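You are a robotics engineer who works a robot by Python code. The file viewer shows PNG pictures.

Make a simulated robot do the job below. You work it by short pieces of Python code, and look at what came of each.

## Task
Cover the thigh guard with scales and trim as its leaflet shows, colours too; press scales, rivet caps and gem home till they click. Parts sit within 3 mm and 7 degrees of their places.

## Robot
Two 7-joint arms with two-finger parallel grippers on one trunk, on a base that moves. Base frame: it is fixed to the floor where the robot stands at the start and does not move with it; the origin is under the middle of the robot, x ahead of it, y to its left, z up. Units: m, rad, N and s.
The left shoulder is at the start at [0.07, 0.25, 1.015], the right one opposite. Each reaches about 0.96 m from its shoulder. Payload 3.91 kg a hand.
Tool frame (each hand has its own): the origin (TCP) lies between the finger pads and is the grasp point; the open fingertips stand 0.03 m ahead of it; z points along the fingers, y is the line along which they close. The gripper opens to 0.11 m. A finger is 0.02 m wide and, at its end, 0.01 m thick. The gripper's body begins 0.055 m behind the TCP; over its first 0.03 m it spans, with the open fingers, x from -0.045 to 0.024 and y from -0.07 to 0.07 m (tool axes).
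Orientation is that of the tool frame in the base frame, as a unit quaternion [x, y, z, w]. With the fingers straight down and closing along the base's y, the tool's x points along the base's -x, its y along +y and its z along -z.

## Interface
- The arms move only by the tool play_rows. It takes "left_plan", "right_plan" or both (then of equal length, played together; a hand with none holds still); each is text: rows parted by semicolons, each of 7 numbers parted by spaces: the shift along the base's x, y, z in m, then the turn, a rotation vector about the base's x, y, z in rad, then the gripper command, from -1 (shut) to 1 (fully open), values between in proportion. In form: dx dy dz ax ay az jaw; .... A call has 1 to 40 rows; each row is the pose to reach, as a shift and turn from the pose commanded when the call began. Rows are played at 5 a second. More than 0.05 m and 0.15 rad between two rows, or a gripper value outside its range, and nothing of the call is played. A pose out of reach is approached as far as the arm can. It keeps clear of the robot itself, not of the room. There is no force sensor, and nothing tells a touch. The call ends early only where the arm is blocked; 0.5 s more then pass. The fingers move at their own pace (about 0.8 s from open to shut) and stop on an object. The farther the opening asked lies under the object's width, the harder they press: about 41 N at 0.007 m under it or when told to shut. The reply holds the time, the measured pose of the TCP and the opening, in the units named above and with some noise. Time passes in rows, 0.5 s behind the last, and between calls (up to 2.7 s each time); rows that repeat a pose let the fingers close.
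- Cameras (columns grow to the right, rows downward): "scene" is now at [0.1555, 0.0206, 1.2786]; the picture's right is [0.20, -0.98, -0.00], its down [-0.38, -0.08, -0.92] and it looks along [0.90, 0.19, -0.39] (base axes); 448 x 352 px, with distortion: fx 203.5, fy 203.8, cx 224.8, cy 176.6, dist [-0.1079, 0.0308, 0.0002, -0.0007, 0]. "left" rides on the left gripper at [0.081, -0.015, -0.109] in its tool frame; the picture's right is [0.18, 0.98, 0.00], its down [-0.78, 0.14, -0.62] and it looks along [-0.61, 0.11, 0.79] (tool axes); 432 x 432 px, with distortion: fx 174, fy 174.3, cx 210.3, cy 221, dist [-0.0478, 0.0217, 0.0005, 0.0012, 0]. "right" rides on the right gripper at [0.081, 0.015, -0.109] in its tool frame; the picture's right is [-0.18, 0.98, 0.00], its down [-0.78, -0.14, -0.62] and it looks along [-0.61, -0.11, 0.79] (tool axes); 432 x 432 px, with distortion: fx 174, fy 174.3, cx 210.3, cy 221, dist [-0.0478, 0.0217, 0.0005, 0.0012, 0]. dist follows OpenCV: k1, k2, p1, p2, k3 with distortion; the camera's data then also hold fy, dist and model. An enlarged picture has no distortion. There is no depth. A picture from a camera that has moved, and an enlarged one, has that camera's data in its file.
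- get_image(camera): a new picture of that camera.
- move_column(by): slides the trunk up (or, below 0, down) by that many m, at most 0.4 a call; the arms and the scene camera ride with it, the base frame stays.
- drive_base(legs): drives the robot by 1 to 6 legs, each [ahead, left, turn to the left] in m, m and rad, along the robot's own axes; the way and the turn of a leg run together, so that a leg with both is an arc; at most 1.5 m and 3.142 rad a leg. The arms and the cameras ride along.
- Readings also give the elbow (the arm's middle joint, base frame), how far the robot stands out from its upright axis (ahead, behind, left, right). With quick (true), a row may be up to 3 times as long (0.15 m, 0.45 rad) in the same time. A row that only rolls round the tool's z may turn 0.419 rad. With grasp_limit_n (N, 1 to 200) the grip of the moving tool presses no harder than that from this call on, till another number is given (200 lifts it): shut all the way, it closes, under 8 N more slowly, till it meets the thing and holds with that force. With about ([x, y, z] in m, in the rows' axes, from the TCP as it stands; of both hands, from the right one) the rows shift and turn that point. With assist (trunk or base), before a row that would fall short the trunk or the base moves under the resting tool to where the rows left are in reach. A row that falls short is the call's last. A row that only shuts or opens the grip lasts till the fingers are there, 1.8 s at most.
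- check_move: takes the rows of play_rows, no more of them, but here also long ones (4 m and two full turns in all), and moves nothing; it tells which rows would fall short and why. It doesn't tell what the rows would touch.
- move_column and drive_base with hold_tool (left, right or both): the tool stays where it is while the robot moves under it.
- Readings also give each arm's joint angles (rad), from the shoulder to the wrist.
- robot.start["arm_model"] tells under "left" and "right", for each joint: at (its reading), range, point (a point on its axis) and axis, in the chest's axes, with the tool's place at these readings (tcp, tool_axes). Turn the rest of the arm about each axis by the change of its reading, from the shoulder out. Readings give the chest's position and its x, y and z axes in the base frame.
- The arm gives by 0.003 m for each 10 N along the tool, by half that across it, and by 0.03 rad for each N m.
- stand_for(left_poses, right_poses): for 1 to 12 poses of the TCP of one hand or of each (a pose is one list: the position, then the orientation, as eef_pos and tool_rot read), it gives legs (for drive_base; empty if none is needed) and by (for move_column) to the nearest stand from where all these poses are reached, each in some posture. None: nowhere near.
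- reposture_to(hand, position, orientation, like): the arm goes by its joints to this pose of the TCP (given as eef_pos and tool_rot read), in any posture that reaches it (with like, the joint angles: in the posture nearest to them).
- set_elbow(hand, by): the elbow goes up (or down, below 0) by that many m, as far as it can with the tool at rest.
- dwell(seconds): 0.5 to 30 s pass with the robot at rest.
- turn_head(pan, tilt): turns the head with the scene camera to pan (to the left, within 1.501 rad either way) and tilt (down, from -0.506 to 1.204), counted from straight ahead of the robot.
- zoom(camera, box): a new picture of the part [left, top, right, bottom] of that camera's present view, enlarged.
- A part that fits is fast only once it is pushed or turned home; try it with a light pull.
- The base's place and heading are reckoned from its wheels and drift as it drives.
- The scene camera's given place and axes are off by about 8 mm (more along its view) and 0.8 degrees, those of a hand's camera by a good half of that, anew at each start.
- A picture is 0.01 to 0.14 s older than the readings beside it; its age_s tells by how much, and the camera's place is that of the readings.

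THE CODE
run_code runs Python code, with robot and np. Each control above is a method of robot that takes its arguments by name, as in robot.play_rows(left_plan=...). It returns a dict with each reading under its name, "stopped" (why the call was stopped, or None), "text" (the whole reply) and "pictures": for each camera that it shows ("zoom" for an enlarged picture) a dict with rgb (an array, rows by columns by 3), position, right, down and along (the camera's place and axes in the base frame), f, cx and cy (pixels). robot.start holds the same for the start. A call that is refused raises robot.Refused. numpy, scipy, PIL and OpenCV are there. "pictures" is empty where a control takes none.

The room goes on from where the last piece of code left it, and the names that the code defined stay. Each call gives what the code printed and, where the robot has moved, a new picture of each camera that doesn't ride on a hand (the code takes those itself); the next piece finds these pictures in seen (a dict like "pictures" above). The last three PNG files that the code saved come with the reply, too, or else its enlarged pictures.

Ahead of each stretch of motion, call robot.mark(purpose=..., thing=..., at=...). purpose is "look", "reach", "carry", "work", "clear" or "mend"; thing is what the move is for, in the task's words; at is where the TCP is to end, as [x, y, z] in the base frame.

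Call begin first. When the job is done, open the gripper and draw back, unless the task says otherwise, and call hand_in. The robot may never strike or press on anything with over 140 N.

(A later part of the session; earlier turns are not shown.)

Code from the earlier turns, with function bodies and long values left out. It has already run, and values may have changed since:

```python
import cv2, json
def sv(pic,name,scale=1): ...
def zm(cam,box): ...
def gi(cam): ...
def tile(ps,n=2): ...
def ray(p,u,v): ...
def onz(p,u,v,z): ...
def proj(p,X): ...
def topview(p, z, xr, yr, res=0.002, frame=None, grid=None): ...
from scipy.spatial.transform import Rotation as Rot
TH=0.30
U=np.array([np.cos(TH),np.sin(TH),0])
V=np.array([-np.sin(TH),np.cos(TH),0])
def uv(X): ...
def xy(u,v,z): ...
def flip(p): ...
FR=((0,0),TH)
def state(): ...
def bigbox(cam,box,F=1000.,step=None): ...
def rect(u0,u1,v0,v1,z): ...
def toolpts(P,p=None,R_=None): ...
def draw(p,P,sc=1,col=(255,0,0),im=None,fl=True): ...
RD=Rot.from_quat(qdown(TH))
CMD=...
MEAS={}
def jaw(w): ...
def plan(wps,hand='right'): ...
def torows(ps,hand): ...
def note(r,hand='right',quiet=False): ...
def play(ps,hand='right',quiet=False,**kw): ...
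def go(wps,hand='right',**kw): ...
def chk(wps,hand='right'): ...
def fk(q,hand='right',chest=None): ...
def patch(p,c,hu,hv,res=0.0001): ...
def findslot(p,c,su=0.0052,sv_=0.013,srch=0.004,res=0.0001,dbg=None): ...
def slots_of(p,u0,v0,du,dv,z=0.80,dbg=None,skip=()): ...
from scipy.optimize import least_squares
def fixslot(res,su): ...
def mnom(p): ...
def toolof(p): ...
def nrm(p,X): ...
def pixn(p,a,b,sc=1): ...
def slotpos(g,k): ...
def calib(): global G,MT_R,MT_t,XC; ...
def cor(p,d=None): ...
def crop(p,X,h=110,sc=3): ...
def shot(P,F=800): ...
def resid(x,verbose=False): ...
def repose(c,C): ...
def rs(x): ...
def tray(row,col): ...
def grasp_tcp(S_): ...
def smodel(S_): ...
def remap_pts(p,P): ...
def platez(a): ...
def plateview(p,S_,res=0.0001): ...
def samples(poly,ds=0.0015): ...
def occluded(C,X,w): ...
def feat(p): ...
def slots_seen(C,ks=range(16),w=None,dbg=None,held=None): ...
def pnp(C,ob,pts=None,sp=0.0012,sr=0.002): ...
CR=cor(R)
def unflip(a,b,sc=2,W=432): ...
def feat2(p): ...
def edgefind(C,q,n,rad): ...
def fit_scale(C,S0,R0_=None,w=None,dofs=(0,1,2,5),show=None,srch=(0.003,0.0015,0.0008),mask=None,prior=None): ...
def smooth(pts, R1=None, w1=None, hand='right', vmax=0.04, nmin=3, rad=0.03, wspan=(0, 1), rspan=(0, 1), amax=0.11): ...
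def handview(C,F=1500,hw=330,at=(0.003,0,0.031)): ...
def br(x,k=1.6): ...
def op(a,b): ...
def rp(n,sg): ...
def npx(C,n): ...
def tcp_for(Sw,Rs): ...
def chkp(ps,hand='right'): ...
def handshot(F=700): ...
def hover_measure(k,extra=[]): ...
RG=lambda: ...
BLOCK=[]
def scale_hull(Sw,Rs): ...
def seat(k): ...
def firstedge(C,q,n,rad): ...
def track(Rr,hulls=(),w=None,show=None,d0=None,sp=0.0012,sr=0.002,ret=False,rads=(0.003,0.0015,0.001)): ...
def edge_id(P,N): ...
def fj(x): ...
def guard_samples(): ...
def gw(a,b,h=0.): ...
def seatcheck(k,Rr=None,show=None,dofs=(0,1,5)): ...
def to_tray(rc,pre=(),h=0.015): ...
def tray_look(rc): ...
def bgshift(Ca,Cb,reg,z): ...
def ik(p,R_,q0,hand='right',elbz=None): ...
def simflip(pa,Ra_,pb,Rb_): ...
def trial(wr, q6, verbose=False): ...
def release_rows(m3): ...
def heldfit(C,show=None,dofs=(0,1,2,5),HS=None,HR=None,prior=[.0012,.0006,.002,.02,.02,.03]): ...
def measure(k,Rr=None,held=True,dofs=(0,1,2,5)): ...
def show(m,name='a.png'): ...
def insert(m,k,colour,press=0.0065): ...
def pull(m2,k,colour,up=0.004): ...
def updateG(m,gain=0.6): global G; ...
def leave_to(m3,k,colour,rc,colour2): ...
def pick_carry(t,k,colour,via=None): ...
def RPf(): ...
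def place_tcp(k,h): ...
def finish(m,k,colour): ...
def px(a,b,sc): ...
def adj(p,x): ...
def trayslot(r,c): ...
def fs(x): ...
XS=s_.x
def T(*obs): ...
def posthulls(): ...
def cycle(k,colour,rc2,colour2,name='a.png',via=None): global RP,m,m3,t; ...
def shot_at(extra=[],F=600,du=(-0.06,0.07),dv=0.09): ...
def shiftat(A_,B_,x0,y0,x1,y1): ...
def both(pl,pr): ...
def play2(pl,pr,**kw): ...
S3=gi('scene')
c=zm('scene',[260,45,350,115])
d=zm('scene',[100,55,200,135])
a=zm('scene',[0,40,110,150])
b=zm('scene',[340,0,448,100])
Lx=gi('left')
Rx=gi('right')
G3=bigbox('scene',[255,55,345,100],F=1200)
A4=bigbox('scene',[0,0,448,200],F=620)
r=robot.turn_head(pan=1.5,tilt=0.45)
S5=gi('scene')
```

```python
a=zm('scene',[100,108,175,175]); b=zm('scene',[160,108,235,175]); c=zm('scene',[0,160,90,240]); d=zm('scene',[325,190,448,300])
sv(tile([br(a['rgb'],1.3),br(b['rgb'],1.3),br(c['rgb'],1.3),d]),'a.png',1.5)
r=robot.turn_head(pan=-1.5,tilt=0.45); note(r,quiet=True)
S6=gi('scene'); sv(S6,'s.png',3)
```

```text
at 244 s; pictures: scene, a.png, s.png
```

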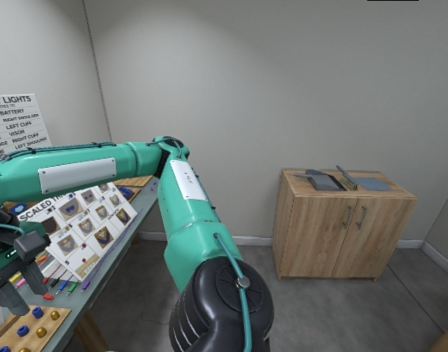

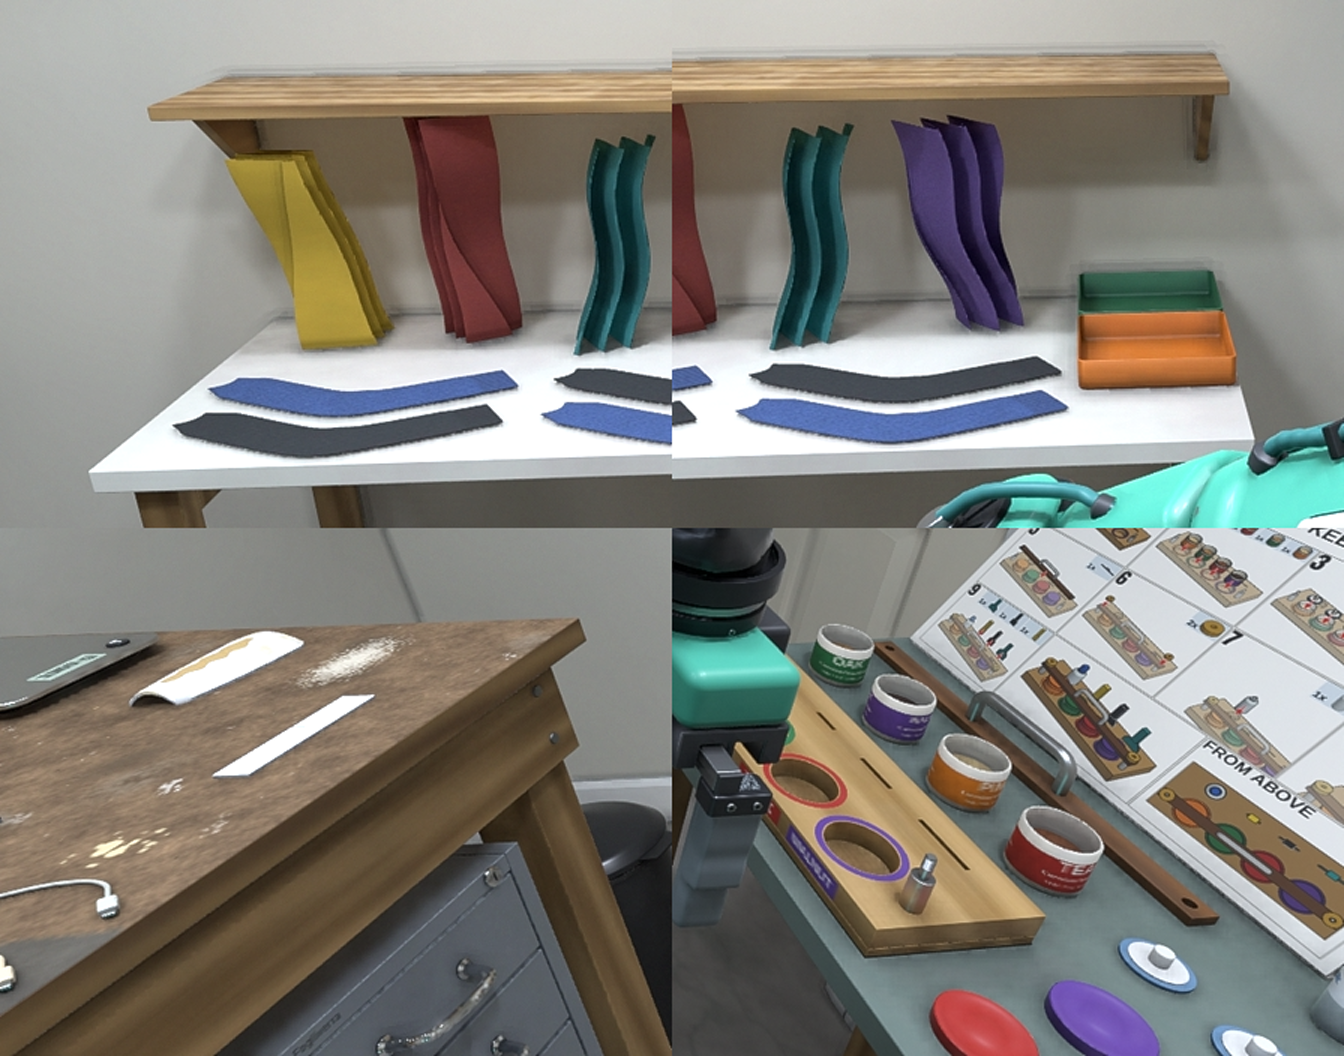

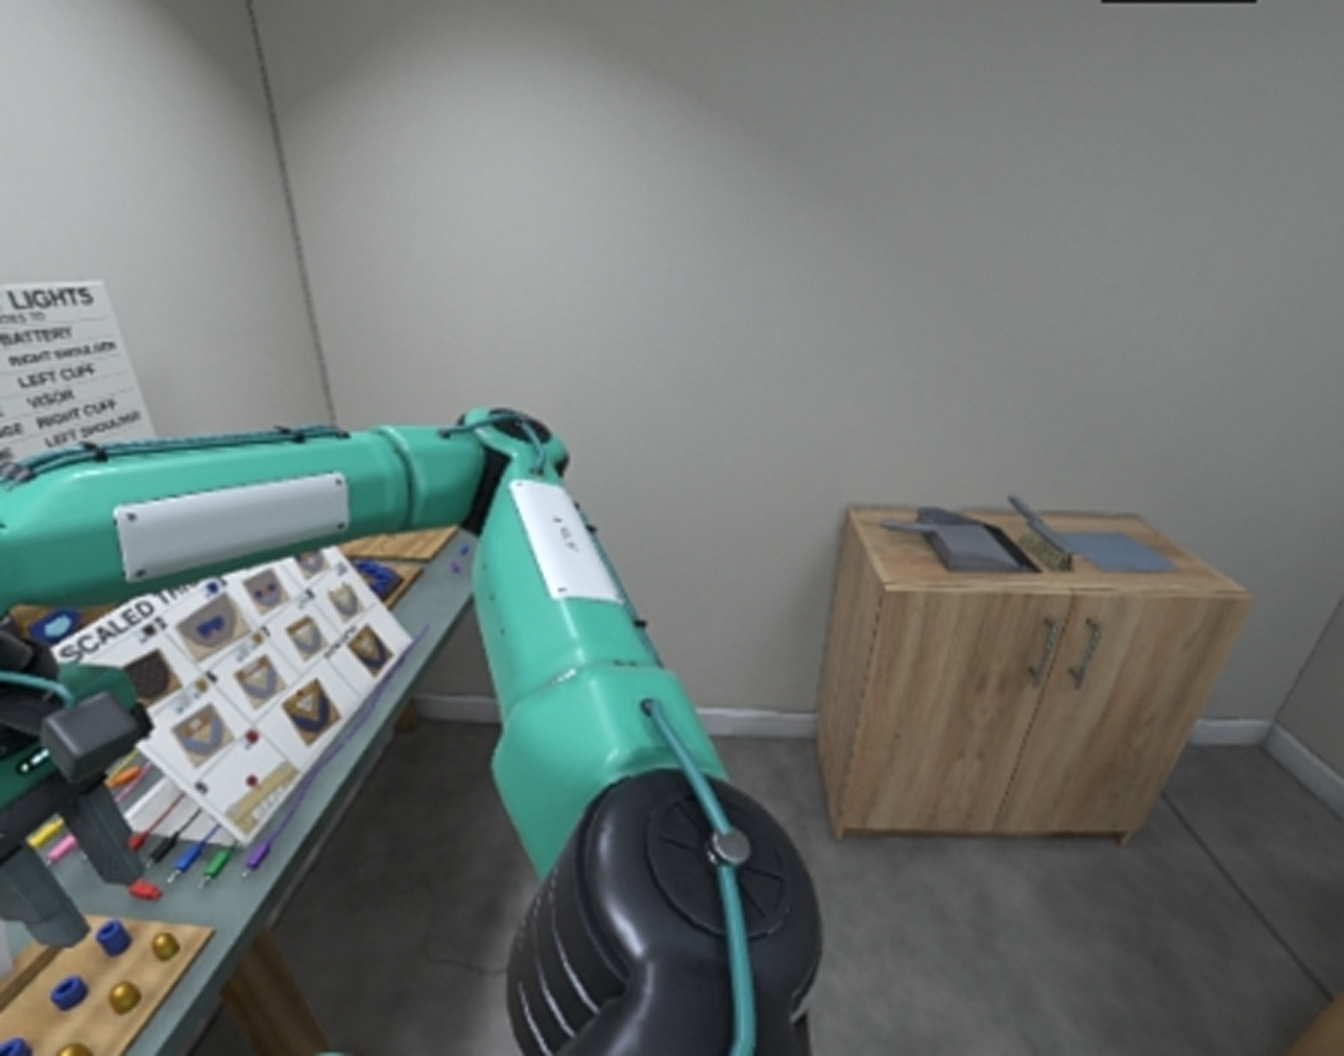

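```python
a=zm('scene',[280,150,355,209]); b=zm('scene',[345,150,420,209]); c=zm('scene',[20,235,110,305]); d=zm('scene',[90,160,165,219])
sv(tile([br(a['rgb'],1.3),br(b['rgb'],1.3),br(c['rgb'],1.2),d]),'a.png',1.5)
```

```text
at 244 s; pictures: a.png
```

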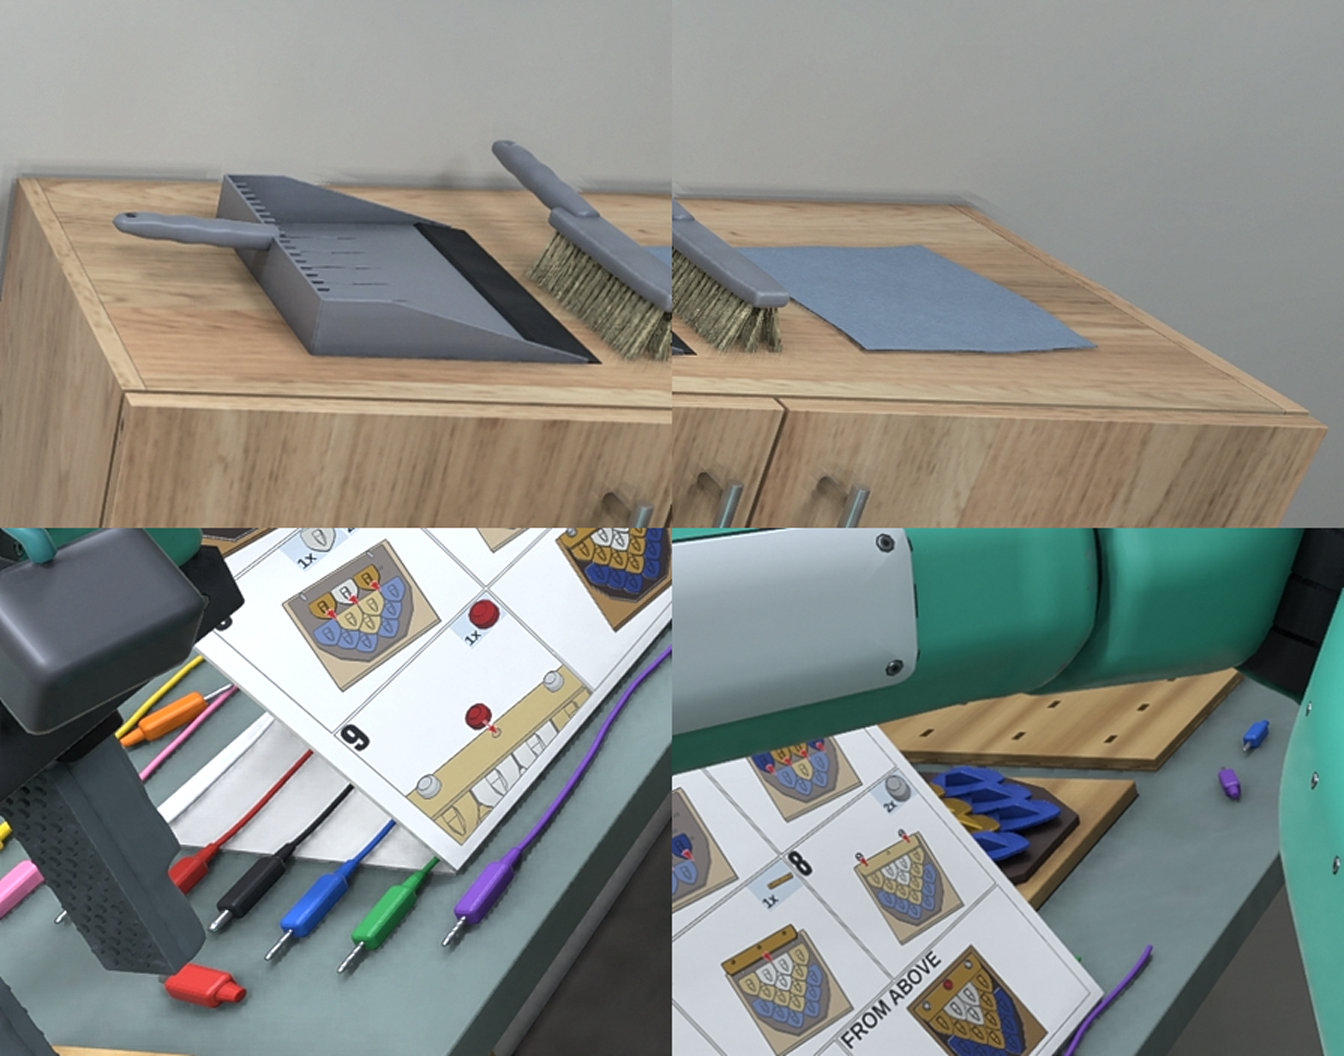

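```python
robot.mark(purpose='look',thing='trim',at=list(xy(0.77,-0.30,1.12)))
r=robot.turn_head(pan=-0.45,tilt=0.8)
r=robot.drive_base(legs=[[0.315,-0.825,0.0]]); note(r,quiet=True); print(r['stopped'],uv(np.r_[r['robot x, y, heading'][:2],0]),r['robot x, y, heading'],uv(MEAS['right']['p']),uv(MEAS['left']['p']))
for h in('left','right'): CMD[h]['p']=MEAS[h]['p'].copy()
RH=shot(rect(0.73,1.12,-0.68,-0.16,0.81),F=800); CH=cor(RH)
sv(topview(CH,0.8214,(0.70,1.15),(-0.70,-0.12),0.00045,frame=FR,grid=0.05),'a.png')
```

```text
None [ 0.3558 -0.0112  0.    ] [0.3432, 0.0944, 0.298] [ 0.7564 -0.2822  1.1223] [0.6296 0.4122 1.0979]
at 250 s; pictures: scene, a.png
```

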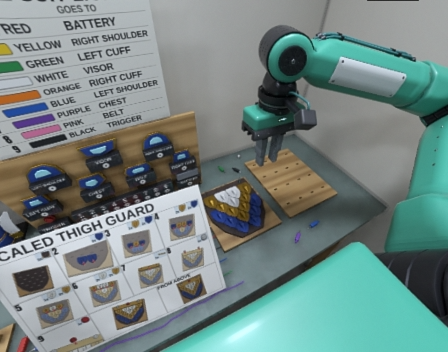

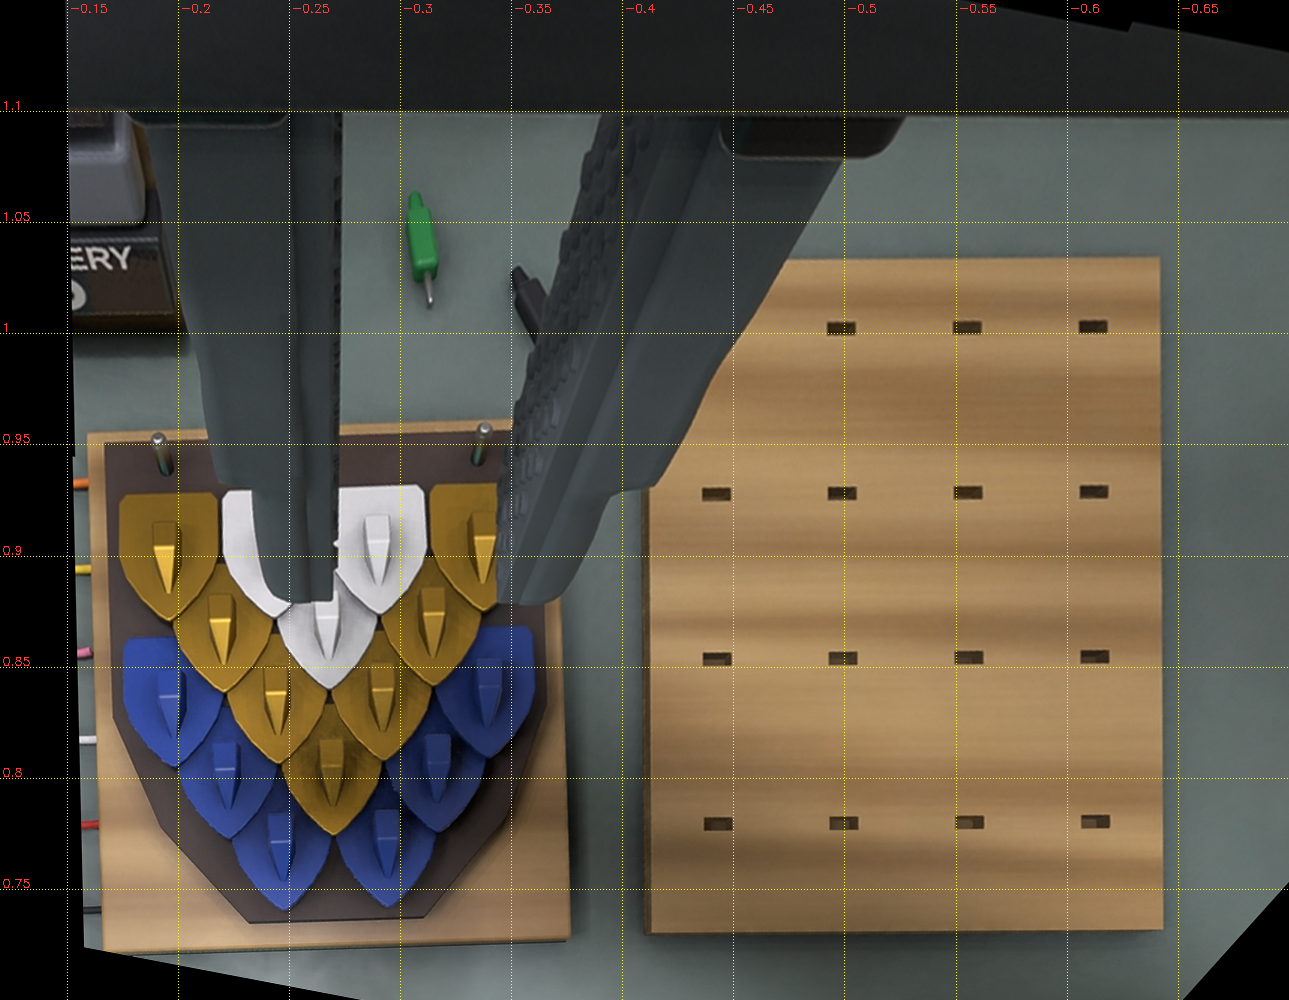

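```python
def register(C,guess=(0,0.011,0.008)):
    def o2n(X,x): 
        X=np.atleast_2d(X); pv=xy(0.85,-0.45,0); return pv+Rot.from_rotvec([0,0,x[2]]).apply(X-pv)+xy(x[0],x[1],0)
    Xs=[];ns=[]
    for r_ in range(4):
        for c_ in range(4):
            X=o2n(trayslot(r_,c_),guess)[0]; q=proj(C,X)[0]
            if q.min()<10 or q[0]>C['rgb'].shape[1]-10 or q[1]>C['rgb'].shape[0]-10 or occluded(C,X[None]+np.array([[0,0,0],xy(0,.01,0),xy(0,-.01,0)]),MEAS['right']['w']).any(): continue
            v=findslot(C,uv(X),su=0.0058,sv_=0.0128,srch=0.005)
            if abs(v[1][1]-0.0128)<0.0008: Xs.append(trayslot(r_,c_)); ns.append(nrm(C,xy(*fixslot(v,0.0058)))[0])
    s_=least_squares(lambda x:np.r_[((nrm(C,o2n(np.array(Xs),x)+[0,0,x[3]])-ns)*0.4).ravel()/0.0002,x[3]/0.001],np.r_[guess,0],x_scale=1e-3,loss='soft_l1')
    print(len(Xs),s_.x,np.round(np.abs(s_.fun).mean()*0.2,2)); return s_.x
XR=register(CH)
def N_(u,v,z):
    pv=xy(0.85,-0.45,0); return pv+Rot.from_rotvec([0,0,XR[2]]).apply(xy(u,v,z)-pv)+xy(XR[0],XR[1],0)
def O_(X):
    pv=xy(0.85,-0.45,0); return uv(pv+Rot.from_rotvec([0,0,-XR[2]]).apply(X-pv-xy(XR[0],XR[1],0)))
G_old=G.copy(); G=G.copy(); G[:2]=uv(N_(*G[:3]))[:2]; G[3]+=XR[2]; BLOCK[:]=posthulls()
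C,d,info=track(RH,sp=0.003,sr=0.004,rads=(0.005,0.003,0.0015,0.001)); print(np.round(d*1e3,1),info,G)
print('wall',[O_(onz(CR,*unflip(*q),0.798)) for q in((556,411),(368,440))])
print(MEAS['r']['text'])
```

```text
15 [0.0012 0.0133 0.0157 0.0044] 1.44
[-3.5 -1.   2.5  3.6  8.9  6.4] {'n': 182, 'inl': 169, 'med': 0.079, 'sd': array([0.41, 0.44, 0.3 ])} [ 0.7729 -0.2675  0.8214  0.0343  0.032   0.046 ]
wall [array([ 1.126 , -0.6701,  0.798 ]), array([ 1.1323, -0.2437,  0.798 ])]
time: 250.1
left_eef_pos: [0.4797, 0.5799, 1.0979]
left_tool_rot: [-0.148, 0.989, 0.0, -0.001]
left_grip_width: 0.1098
left_joint angles: [2.11, 1.766, -1.534, 2.475, 1.974, -1.993, 0.794]
left_elbow: [0.1742, 0.72, 1.1295]
right_eef_pos: [0.806, -0.0461, 1.1223]
right_tool_rot: [-0.146, 0.989, 0.0, 0.0]
right_grip_width: 0.0236
right_joint angles: [1.986, 1.122, -1.546, 2.274, 1.969, -1.751, 1.19]
right_elbow: [0.7549, -0.4081, 1.2385]
trunk travel left (down, up): [-0.595, 0.345]
robot x, y, heading: [0.3432, 0.0944, 0.298]
stands out: [0.45, 0.29, 0.721, 0.67]
chest position: [0.3454, 0.0982, 1.1598]
chest axes: [[0.9568, 0.2908, -0.0018], [-0.2908, 0.9568, -0.0009], [0.0014, 0.0013, 1.0]]
head pan, tilt: [-0.449, 0.801]
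at 250 s; pictures: none, as the robot has not moved
```

```python
XR=register(CH,guess=(0.0065,0.0115,0.0095))
G=G_old.copy(); G[:2]=uv(N_(*G[:3]))[:2]; G[3]+=XR[2]; BLOCK[:]=posthulls()
C,d,info=track(RH,sp=0.003,sr=0.004,rads=(0.005,0.003,0.0015,0.001)); print(np.round(d*1e3,1),info,G)
# rough hull of the hand, tool frame
def boxpts(x0,x1,y0,y1,z0,z1,n=4): return np.array([[x,y,z] for x in np.linspace(x0,x1,n) for y in np.linspace(y0,y1,2*n+1) for z in np.linspace(z0,z1,n)])
def cyl(r,z0,z1,cx=0): return np.array([[cx+r*np.cos(a),r*np.sin(a),z] for a in np.linspace(0,2*np.pi,16,endpoint=False) for z in np.linspace(z0,z1,4)])
def handpts(w):
    fg=np.vstack([boxpts(-.01,.01,s*w/2,s*(w/2+.0105),0.012,0.03,3) for s in(-1,1)]+[boxpts(-.013,.013,s*w/2,s*(w/2+.02),-0.055,0.012,3) for s in(-1,1)])
    return dict(finger=fg,body=boxpts(-.045,.024,-.07,.07,-.115,-.055),cam=boxpts(.06,.118,-.008,.042,-.148,-.093,3),neck=cyl(.047,-.19,-.115),
                wrist=np.array([[0,0,-0.19]])+0.058*Rot.random(60,random_state=1).apply([1,0,0]))
def sdbox(P,lo,hi):
    c=(np.array(lo)+hi)/2; h=(np.array(hi)-lo)/2; q=abs(P-c)-h; return np.linalg.norm(np.maximum(q,0),axis=1)+np.minimum(q.max(1),0)
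OBST=dict(wall=([1.128,-2,0],[2,2,2]),side=([-1,-2,0],[2,-0.80,2]),table=([0.58,-0.8,0.76],[1.13,1.8,0.798]),board=([1.018,-0.2245,0.79],[1.034,0.39,1.10]),poster=([1.02,-0.16,1.1],[1.035,0.33,1.40]),
  mods=([0.996,-0.21,0.81],[1.02,0.37,0.945]),mods2=([0.996,-0.145,0.94],[1.02,0.33,1.04]))
def clear(p,R_,w,skip=()):
    out={}
    pv=xy(0.85,-0.45,0)
    for k,L_ in handpts(w).items():
        X=p+R_.apply(L_); X=pv+Rot.from_rotvec([0,0,-XR[2]]).apply(X-pv-xy(XR[0],XR[1],0)); P=np.c_[X@U,X@V,X[:,2]]
        for nm,(lo,hi) in OBST.items():
            if (k,nm) not in skip: out[k+'/'+nm]=float(sdbox(P,lo,hi).min())
    return sorted(out.items(),key=lambda kv:kv[1])
def orient(yaw,tilt_u=0,tilt_v=0):
    # yaw from the bench's u; the fingers then lean toward +u and +v by these angles
    return Rot.from_rotvec(-V*tilt_u+U*tilt_v)*Rot.from_rotvec([0,0,yaw])*RD
for P_,o_ in(((1.035,-0.30,1.02),(np.pi/2,0.15,0.35)),((1.04,-0.30,1.0),(1.75,0.25,0.4)),((1.045,-0.31,1.03),(1.9,0.2,0.4))):
    p=N_(*P_); R_=orient(*o_); print(P_,[(k,round(v,3)) for k,v in clear(p,R_,0.024)[:3]],'cam',O_(p+R_.apply(MT_t)))
    q,e=ik(p,R_,MEAS['right']['q'],elbz=1.2); print('   ',q,round(e,4),O_(fk(q)[2][3]))
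```

```text
16 [0.0064 0.011  0.0112 0.0001] 0.37
[ 2.4 -0.6  2.5  2.   8.2  2.8] {'n': 182, 'inl': 170, 'med': 0.1, 'sd': array([0.43, 0.45, 0.33])} [ 0.7788 -0.2695  0.8214  0.0298  0.032   0.046 ]
(1.035, -0.3, 1.02) [('body/wall', 0.032), ('body/board', 0.052), ('finger/board', 0.055)] cam [ 1.0078 -0.4109  1.0931]
    [ 1.7194  0.8526 -1.7086  1.476   1.8816 -1.2349 -0.9969] 0.0 [ 0.6898 -0.5571  1.2   ]
(1.04, -0.3, 1.0) [('body/wall', 0.03), ('finger/wall', 0.052), ('body/board', 0.053)] cam [ 1.0183 -0.4156  1.0675]
    [ 1.7313  0.8875 -1.7906  1.5261  1.8814 -1.0511 -1.1946] 0.0 [ 0.6792 -0.5667  1.2   ]
(1.045, -0.31, 1.03) [('body/wall', 0.021), ('finger/wall', 0.047), ('cam/wall', 0.053)] cam [ 1.0393 -0.4252  1.1012]
    [ 1.7223  0.8741 -1.7013  1.4568  1.9113 -1.1884 -1.3756] 0.0 [ 0.6834 -0.5629  1.2   ]
at 250 s; pictures: none, as the robot has not moved
```

```python
base_r=gi('right')
def fakecam(p,R_):
    M=(R_*MT_R).as_matrix(); return dict(position=p+R_.apply(MT_t),right=M[:,0],down=M[:,1],along=M[:,2],tp=p,tR=R_,f=174.,fy=174.3,cx=210.3,cy=221.,dist=base_r['dist'])
GP=np.array([N_(u_,v_,0.8) for u_ in(1.06,1.08,1.11) for v_ in np.arange(-0.22,0.33,0.04)])
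res=[]
import itertools
for yaw,tu,tv,z,u_ in itertools.product((1.7,1.95,2.2,2.5),(0,0.15,0.3),(0.2,0.45,0.7),(1.0,1.08),(1.03,1.05)):
    p=N_(u_,-0.31,z); R_=orient(yaw,tu,tv); cl=clear(p,R_,0.024)[0][1]
    if cl<0.022: continue
    C=fakecam(p,R_); q=proj(C,GP); vis=(q.min(1)>5)&(q.max(1)<427)&~occluded(C,GP,0.024)&((GP-C['position'])@C['along']>0.05)
    cu=O_(C['position'])[0]
    if cu>1.045: res.append((vis.mean(),yaw,tu,tv,z,u_,round(cl,3),round(cu,3)))
for x in sorted(res,reverse=True)[:10]: print(x)
```

```text
(np.float64(1.0), 2.5, 0.3, 0.7, 1.08, 1.03, 0.023, np.float64(1.058))
(np.float64(1.0), 2.5, 0.3, 0.7, 1.0, 1.03, 0.023, np.float64(1.058))
(np.float64(1.0), 2.5, 0.3, 0.45, 1.08, 1.03, 0.027, np.float64(1.055))
(np.float64(1.0), 2.2, 0.3, 0.7, 1.08, 1.05, 0.023, np.float64(1.061))
(np.float64(1.0), 2.2, 0.3, 0.7, 1.0, 1.05, 0.023, np.float64(1.061))
(np.float64(1.0), 2.2, 0.3, 0.45, 1.08, 1.05, 0.027, np.float64(1.057))
(np.float64(1.0), 2.2, 0.15, 0.7, 1.08, 1.03, 0.033, np.float64(1.053))
(np.float64(1.0), 2.2, 0.15, 0.7, 1.0, 1.03, 0.033, np.float64(1.053))
(np.float64(1.0), 2.2, 0.15, 0.45, 1.08, 1.03, 0.035, np.float64(1.051))
(np.float64(1.0), 2.2, 0, 0.7, 1.08, 1.03, 0.024, np.float64(1.065))
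at 250 s; pictures: none, as the robot has not moved
```

```python
def pathclear(ps,skip=()):
    w_=[(clear(p,R_,max(w,0.0),skip)[0],i) for i,(p,R_,w) in enumerate(ps)]; return min(w_,key=lambda x:x[0][1])
CMD['right']['R']=MEAS['right']['R']
pL=N_(1.03,-0.31,1.05); RL=orient(2.2,0.15,0.45)
ps=smooth([N_(0.88,-0.36,1.09),pL],R1=RL,amax=0.145,rad=0.08); print(len(ps),pathclear(ps)); chkp(ps)
robot.mark(purpose='look',thing='trim behind the wiring board',at=list(pL))
r=play(ps)
RGp=gi('right'); RGp['m']=MEAS['right']; sv(br(flip(RGp),1.3),'a.png',2.5)
```

```text
24 (('cam/wall', 0.0347570717357758), 23)
every row is in reach
t 255.2 stop None uvz [ 1.034  -0.2981  1.0506] err mm [-0.9 -1.1  0.6] rot [0.004 0.004 0.002] w 0.0236 elb [ 0.69 -0.57  1.17] q [ 1.607  0.908 -1.464  1.485  1.885 -1.337 -1.641]
at 255 s; pictures: scene, a.png
```

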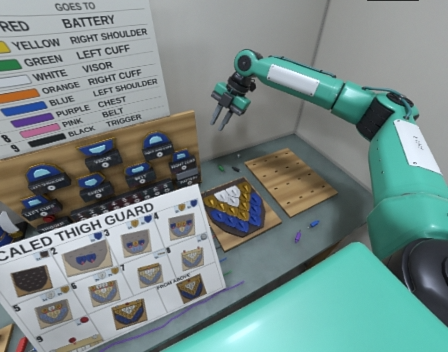

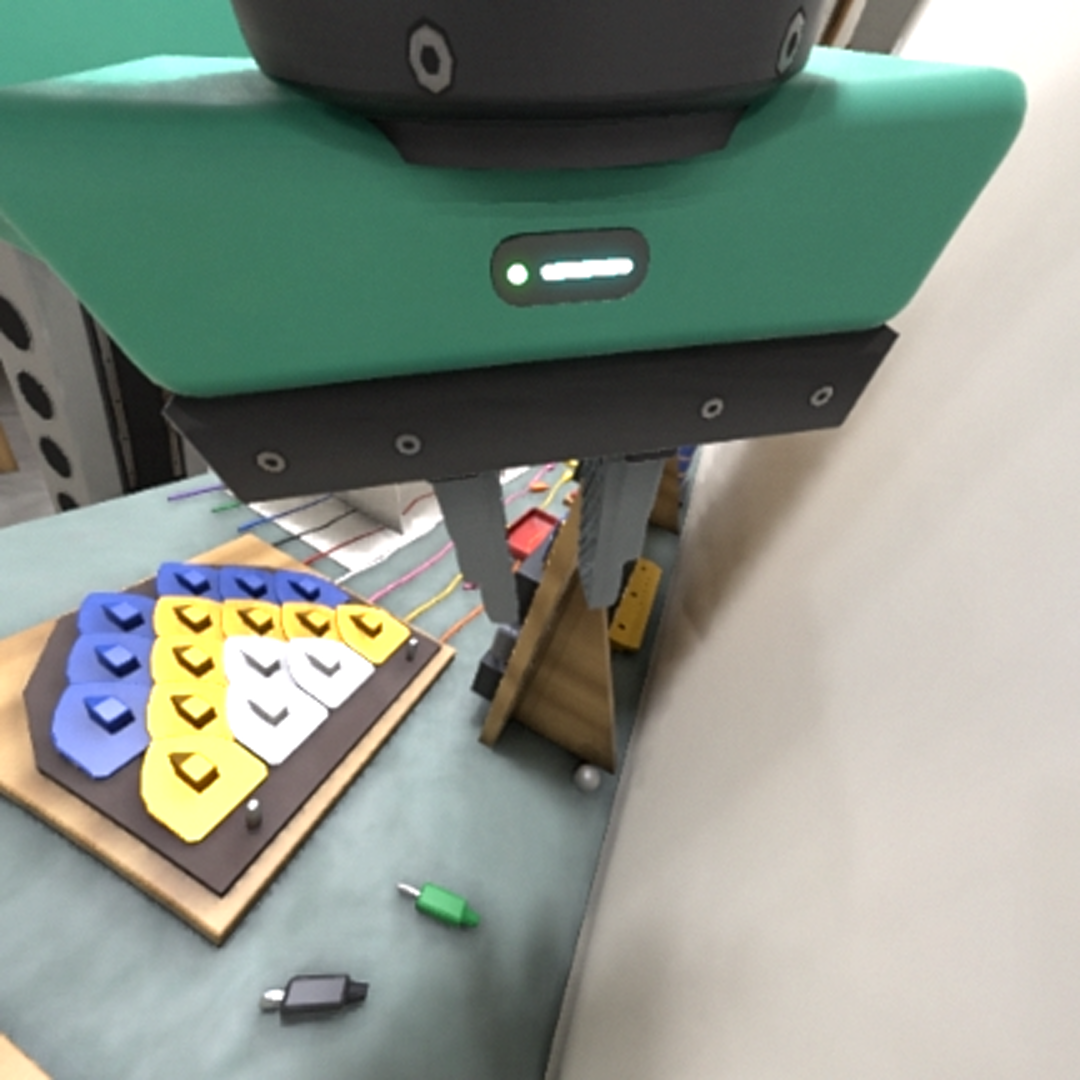

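```python
RGz=bigbox('right',[140,105,250,260],F=1000); RGz['m']=MEAS['right']; CG=cor(RGz)
sv(br(flip(CG),1.4),'a.png',1.3); print(CG['rgb'].shape,O_(CG['position']))
FRO=(tuple((N_(0,0,0))[:2]),TH+XR[2])
sv(br(topview(CG,0.803,(0.95,1.18),(-0.30,0.45),0.0006,frame=FRO,grid=0.05),1.3),'b.png')
```

```text
(907, 649, 3) [ 1.0505 -0.4251  1.1206]
at 255 s; pictures: a.png, b.png
```

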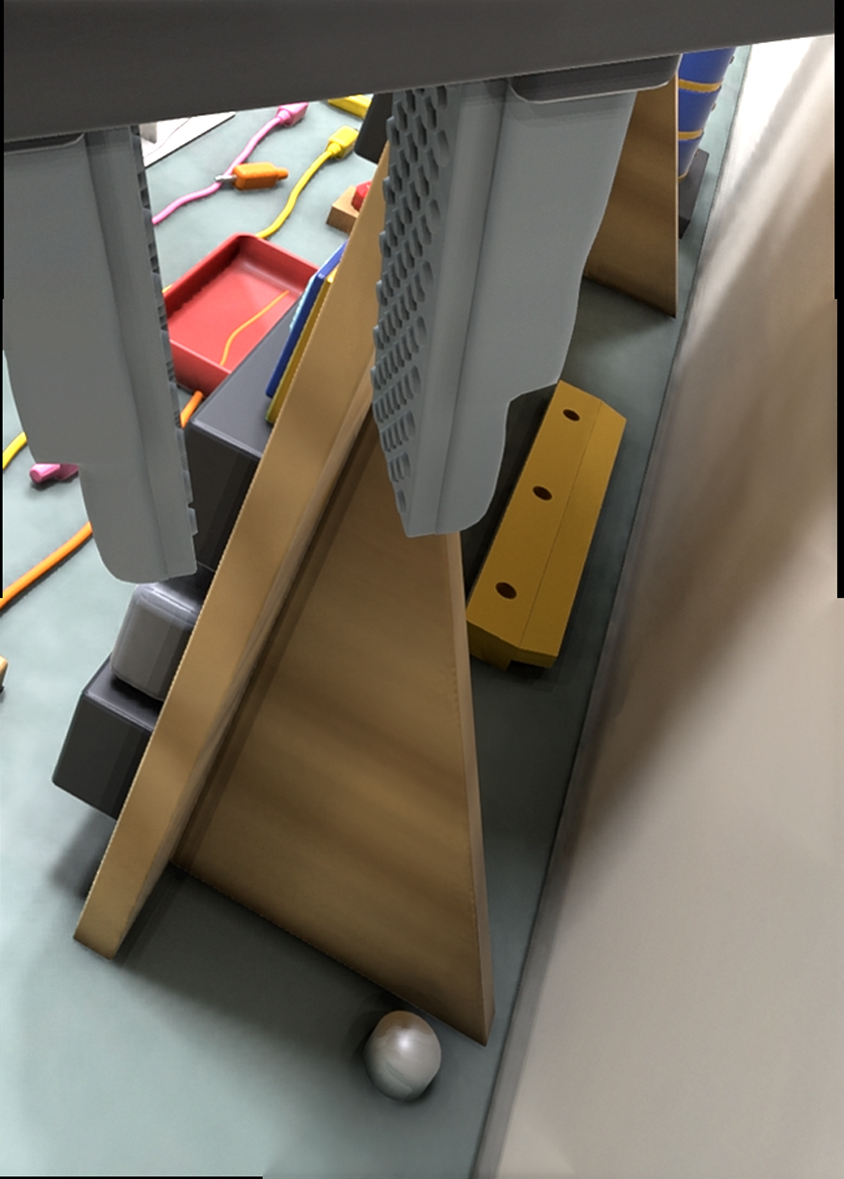

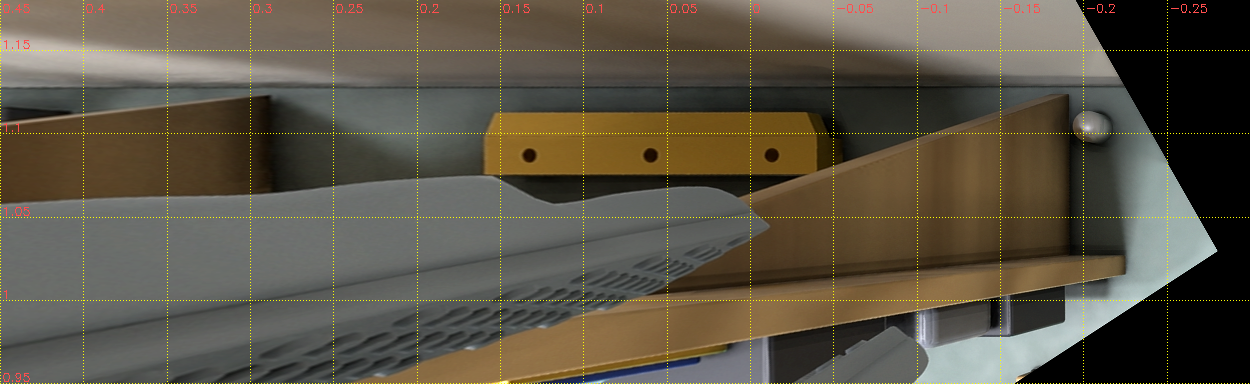

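```python
def fp(C,a,b,sc): 
    x,y=px(a,b,sc); return (C['rgb'].shape[1]-1-x,C['rgb'].shape[0]-1-y)
def onplane_old(C,q,axis,val):
    o,d=ray(C,*q); o2=O_(o); d2=O_(o+d)-o2; return o2+d2*(val-o2[axis])/d2[axis]
for nm,q in dict(frontBR=(74,938),backBR=(112,958),brace_in=(170,861),brace_tip=(487,1046),brace_tip2=(494,1015),wall=(470,1178),wall2=(690,300),lbrace=(676,318),trimfoot=(505,669)).items(): print(nm,onplane_old(CG,fp(CG,*q,1.3),2,0.798))
for q in((385,150),(270,435),(375,350),(250,640)): print('edge',onplane_old(CG,fp(CG,*q,1.3),1,-0.2245))
print('hyp',onplane_old(CG,fp(CG,448,535,1.3),1,-0.193))
for z in(0.803,0.808,0.813): print(z,[np.round(onplane_old(CG,fp(CG,*q,1.3),2,z),4) for q in((506,590),(542,493),(571,414))])
Sb=gi('scene'); Sbc=adj(Sb,XS)
B1=bigbox('scene',[0,0,215,215],F=700); sv(B1,'a.png',1.2)
```

```text
frontBR [ 1.0156 -0.2217  0.798 ]
backBR [ 1.0267 -0.2209  0.798 ]
brace_in [ 1.0271 -0.1874  0.798 ]
brace_tip [ 1.1254 -0.1869  0.798 ]
brace_tip2 [ 1.1251 -0.1774  0.798 ]
wall [ 1.1295 -0.2214  0.798 ]
wall2 [1.1302 0.3333 0.798 ]
lbrace [1.1248 0.3    0.798 ]
trimfoot [ 1.0974 -0.0479  0.798 ]
edge [ 1.0161 -0.2245  1.0363]
edge [ 1.0156 -0.2245  0.9728]
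edge [ 1.0278 -0.2245  1.0003]
edge [ 1.0276 -0.2245  0.9233]
hyp [ 1.0548 -0.193   0.9478]
0.803 [array([ 1.0873, -0.0127,  0.803 ]), array([1.0872, 0.0597, 0.803 ]), array([1.0869, 0.1332, 0.803 ])]
0.808 [array([ 1.0867, -0.0192,  0.808 ]), array([1.0866, 0.0521, 0.808 ]), array([1.0863, 0.1244, 0.808 ])]
0.813 [array([ 1.0861, -0.0257,  0.813 ]), array([1.086 , 0.0445, 0.813 ]), array([1.0858, 0.1157, 0.813 ])]
at 255 s; pictures: a.png
```

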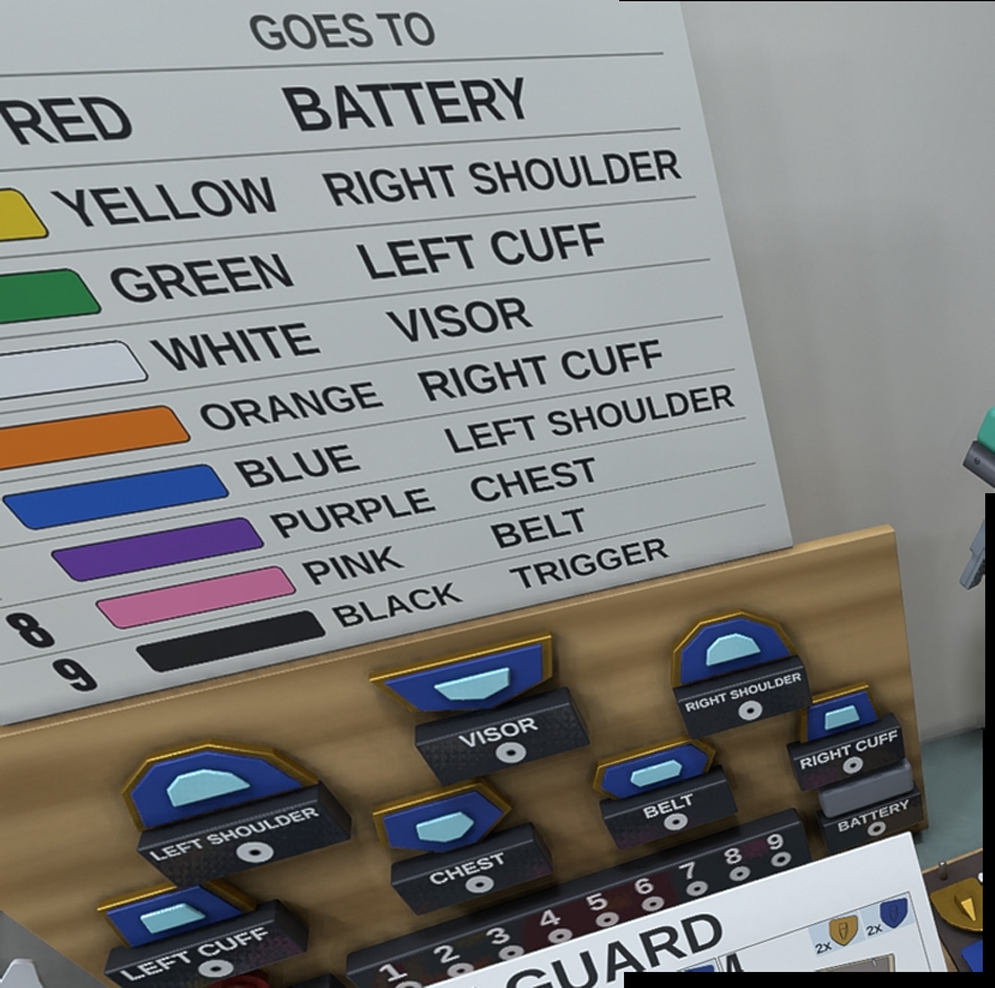

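```python
def oN(yaw,tu=0,tv=0): return Rot.from_rotvec([0,0,XR[2]])*orient(yaw,tu,tv)
RB=oN(np.pi/2,0,0.9); pB=N_(1.0216,-0.222,1.06); dB=RB.apply([0,0,1])
OBST['board']=([1.0155,-0.222,0.79],[1.0277,0.36,1.10])
ps=smooth([pB-0.055*dB,pB-0.04*dB],R1=RB,w1=0.04,rspan=(0,0.9),rad=0.02); print(len(ps),pathclear(ps),clear(pB,RB,0.04)[:4]); chkp(ps+[(pB,RB,0.04)])
robot.mark(purpose='reach',thing='wiring board in front of the trim',at=list(pB))
r=play(ps)
Re=bigbox('right',[130,90,290,260],F=600); Re['m']=MEAS['right']; Ce=cor(Re)
im=draw(Ce,[N_(u_,-0.222,z) for u_ in(1.0157,1.0275) for z in np.arange(0.8,1.101,0.02)],1.5)
sv(br(im[::-1,::-1],1.2),'a.png')
```

```text
13 (('finger/board', 0.013536433078200422), 11) [('finger/board', 0.013899999999999801), ('body/board', 0.03154775394009387), ('body/wall', 0.03639999999999988), ('finger/mods2', 0.048167926344305056)]
every row is in reach
t 258.1 stop None uvz [ 1.0262 -0.2416  1.0825] err mm [ 0.4 -1.2 -2.4] rot [0.005 0.002 0.003] w 0.0404 elb [ 0.7  -0.56  1.15] q [ 1.504  0.871 -1.358  1.403  2.3   -1.286 -1.124]
at 258 s; pictures: scene, a.png
```

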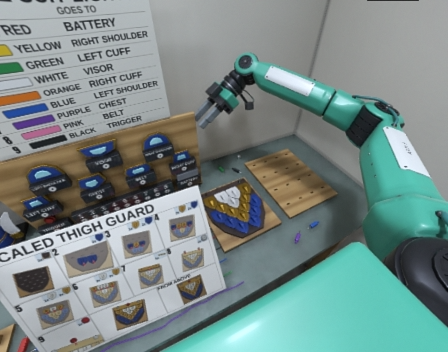

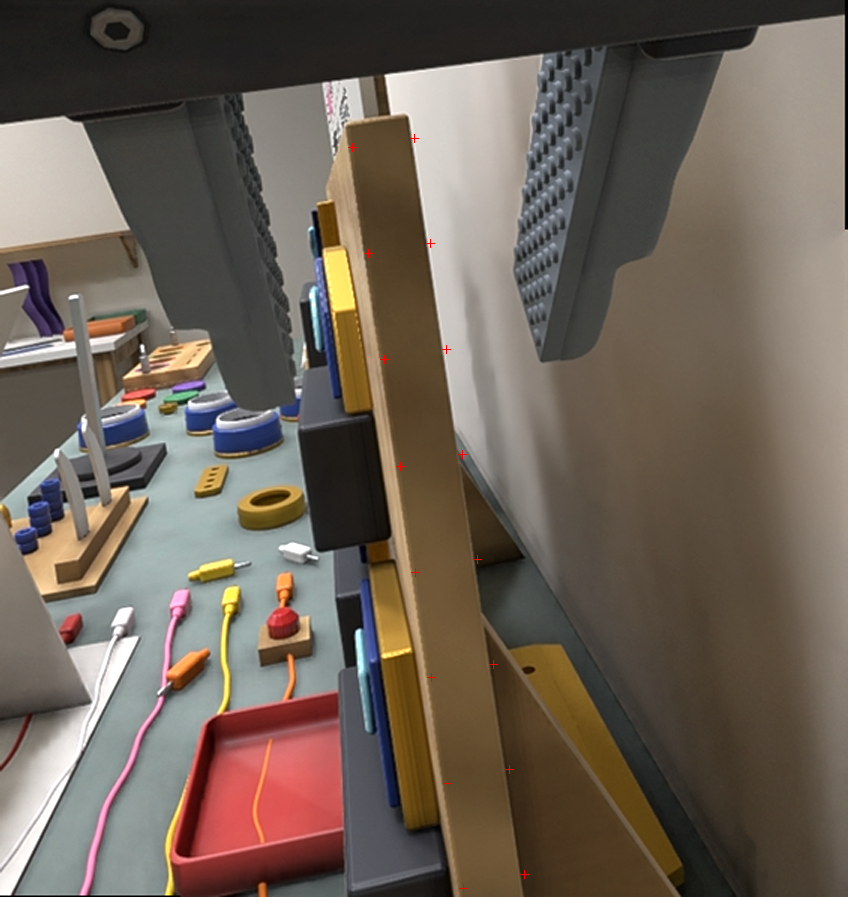

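```python
g=CMD['right']['p']+(pB-Ce['tp'])-0.0006*U
print(uv(g-CMD['right']['p']))
r=play(smooth([g],nmin=4)+[(g,RB,0.0)],grasp_limit_n=40)
Rf=bigbox('right',[130,90,290,260],F=600); Rf['m']=MEAS['right']; Sf=bigbox('scene',[130,90,215,190],F=1200)
if 0.008<MEAS['right']['w']<0.016:
    robot.mark(purpose='work',thing='wiring board in front of the trim',at=list(g+[0,0,0.005]))
    r=play([(g+[0,0,z],RB,0.0) for z in(0.0015,0.0035,0.0055)])
    Rg_=bigbox('right',[130,90,290,260],F=600); Sg=bigbox('scene',[130,90,215,190],F=1200)
    def ov(a,b): 
        a=cv2.cvtColor(br(a,1.3),cv2.COLOR_RGB2GRAY); b=cv2.cvtColor(br(b,1.3),cv2.COLOR_RGB2GRAY); return np.dstack([a,b,b])
    sv(ov(flip(Rf),flip(Rg_)),'a.png',1.4); sv(ov(Sf['rgb'],Sg['rgb']),'b.png',1.4)
    print(uv(toolof(Rg_)[0]-toolof(Rf)[0]))
```

```text
[ 0.      0.0323 -0.024 ]
t 259.7 stop None uvz [ 1.0266 -0.2099  1.0614] err mm [ 0.8 -1.8  0.5] rot [0.002 0.001 0.002] w 0.0118 elb [ 0.71 -0.54  1.14] q [ 1.501  0.838 -1.403  1.435  2.293 -1.208 -1.108]
t 260.5 stop None uvz [ 1.0266 -0.2099  1.0614] err mm [ 0.8 -1.8 -5. ] rot [0.002 0.001 0.003] w 0.0119 elb [ 0.71 -0.55  1.14] q [ 1.501  0.838 -1.401  1.438  2.292 -1.208 -1.107]
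[-0. -0. -0.]
at 261 s; pictures: scene, a.png, b.png
```

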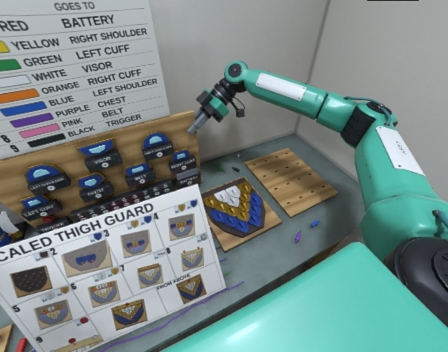

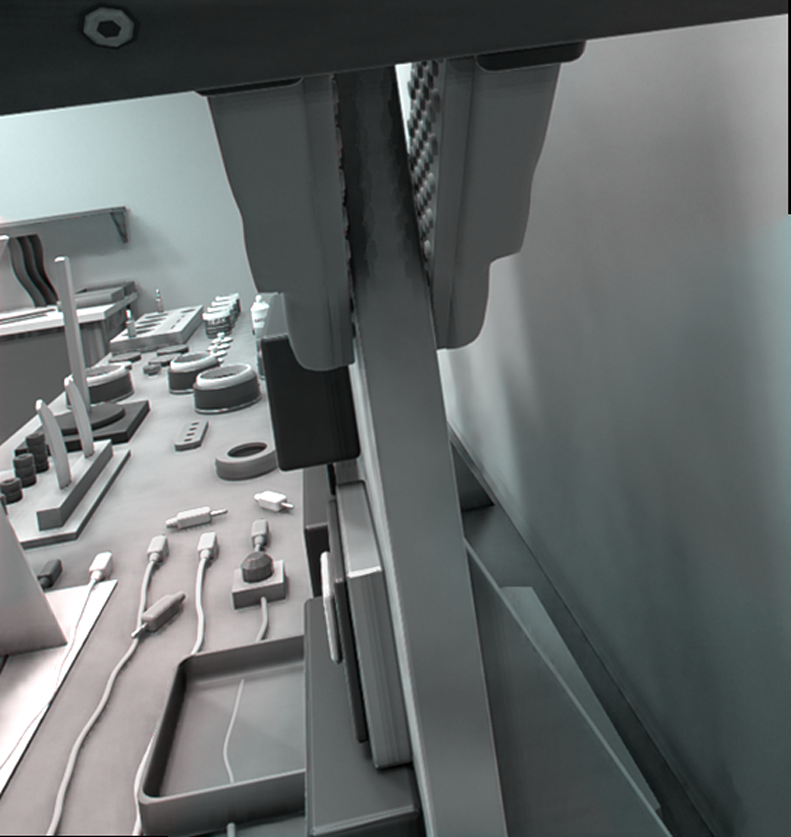

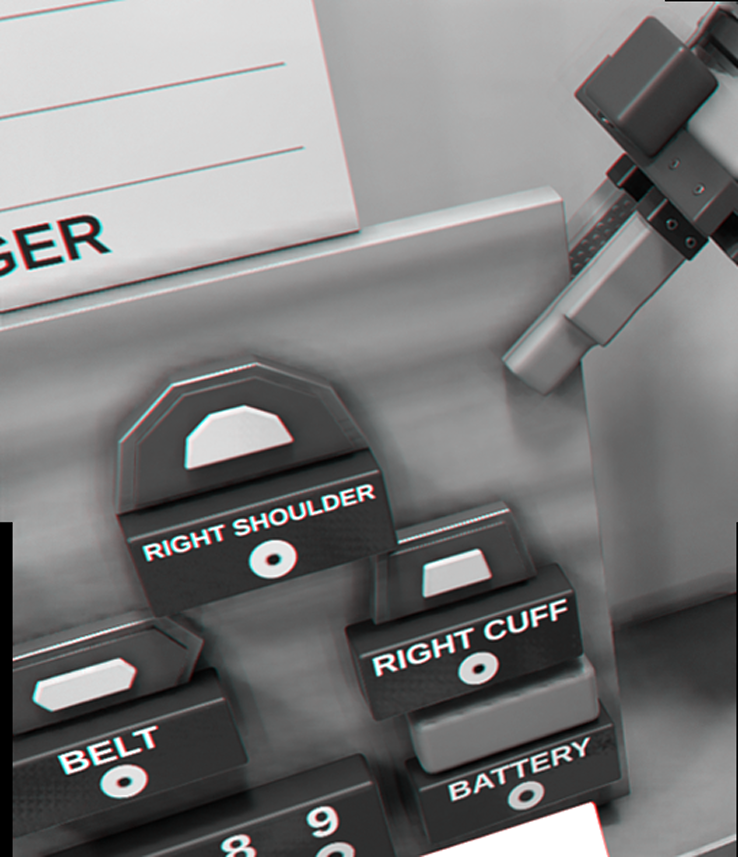

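```python
r=play([(g+[0,0,0.002]-0.001*U,RB,0.0),(g-0.0025*U,RB,0.0)])
Rh=bigbox('right',[130,90,290,260],F=600)
print(uv(toolof(Rh)[0]-toolof(Rf)[0]))
A_,B_=flip(Rf),flip(Rh)
for nm,bx in dict(dish=(100,440,210,590),gem=(150,370,215,450),rings=(40,240,190,310),trim=(350,410,470,590),board=(200,300,330,560)).items(): print(nm,shiftat(A_,B_,*bx))
sv(ov(A_,B_),'a.png',1.2)
```

```text
t 261.1 stop None uvz [ 1.0266 -0.2099  1.0614] err mm [ 3.3 -1.8  0.5] rot [0.002 0.001 0.003] w 0.0119 elb [ 0.71 -0.55  1.14] q [ 1.501  0.841 -1.4    1.443  2.29  -1.206 -1.105]
[ 0. -0.  0.]
dish [-0.01 -0.15  0.99]
gem [ 0.12 -0.13  1.  ]
rings [ 0.28 -0.19  0.99]
trim [-0.22  0.01  0.97]
board [-0.11 -0.05  1.  ]
at 261 s; pictures: scene, a.png
```

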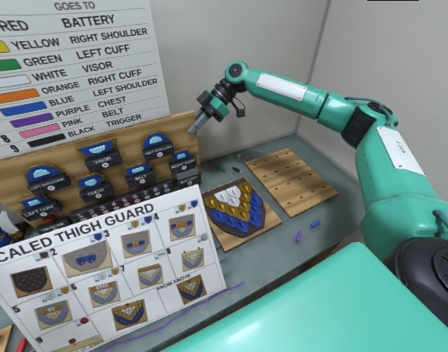

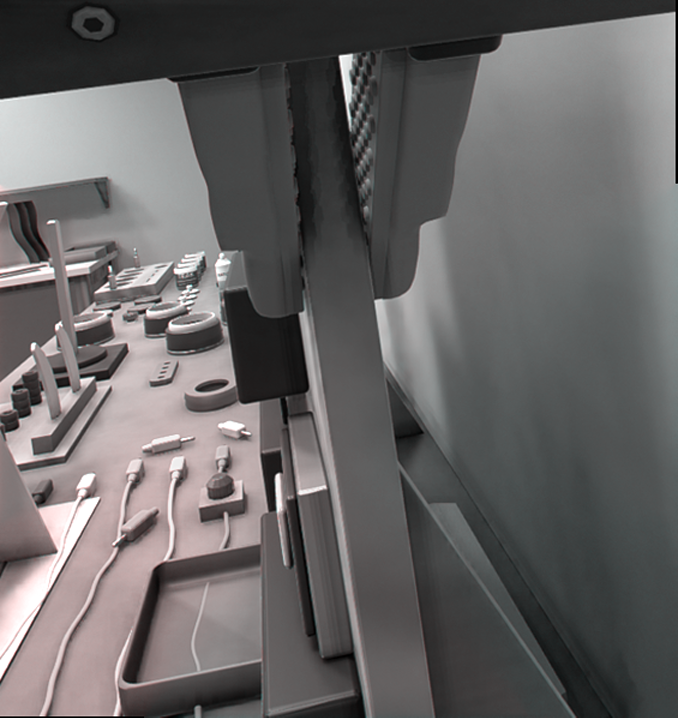

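```python
robot.mark(purpose='clear',thing='wiring board',at=list(g-0.09*dB))
pre=[(g,RB,0.0),(g,RB,0.04)]
save=dict(CMD['right']); CMD['right']=dict(p=g,R=RB,w=0.04)
ps=pre+smooth([g-0.10*dB+[0,0,0.0]],nmin=5); CMD['right']=save
r=play(ps,grasp_limit_n=200)
RK=bigbox('right',[100,40,300,260],F=800); RK['m']=MEAS['right']; CK=cor(RK)
sv(br(flip(CK),1.2),'a.png',1.1)
SK=bigbox('scene',[110,0,300,215],F=800); sv(SK,'b.png',1.1); print(CK['rgb'].shape,SK['rgb'].shape)
```

```text
t 263.1 stop None uvz [ 1.027  -0.2885  1.1237] err mm [ 0.3 -2.1  0.6] rot [0.003 0.001 0.002] w 0.0399 elb [ 0.69 -0.57  1.16] q [ 1.562  0.908 -1.335  1.332  2.334 -1.408 -1.148]
(1038, 949, 3) (915, 845, 3)
at 263 s; pictures: scene, a.png, b.png
```

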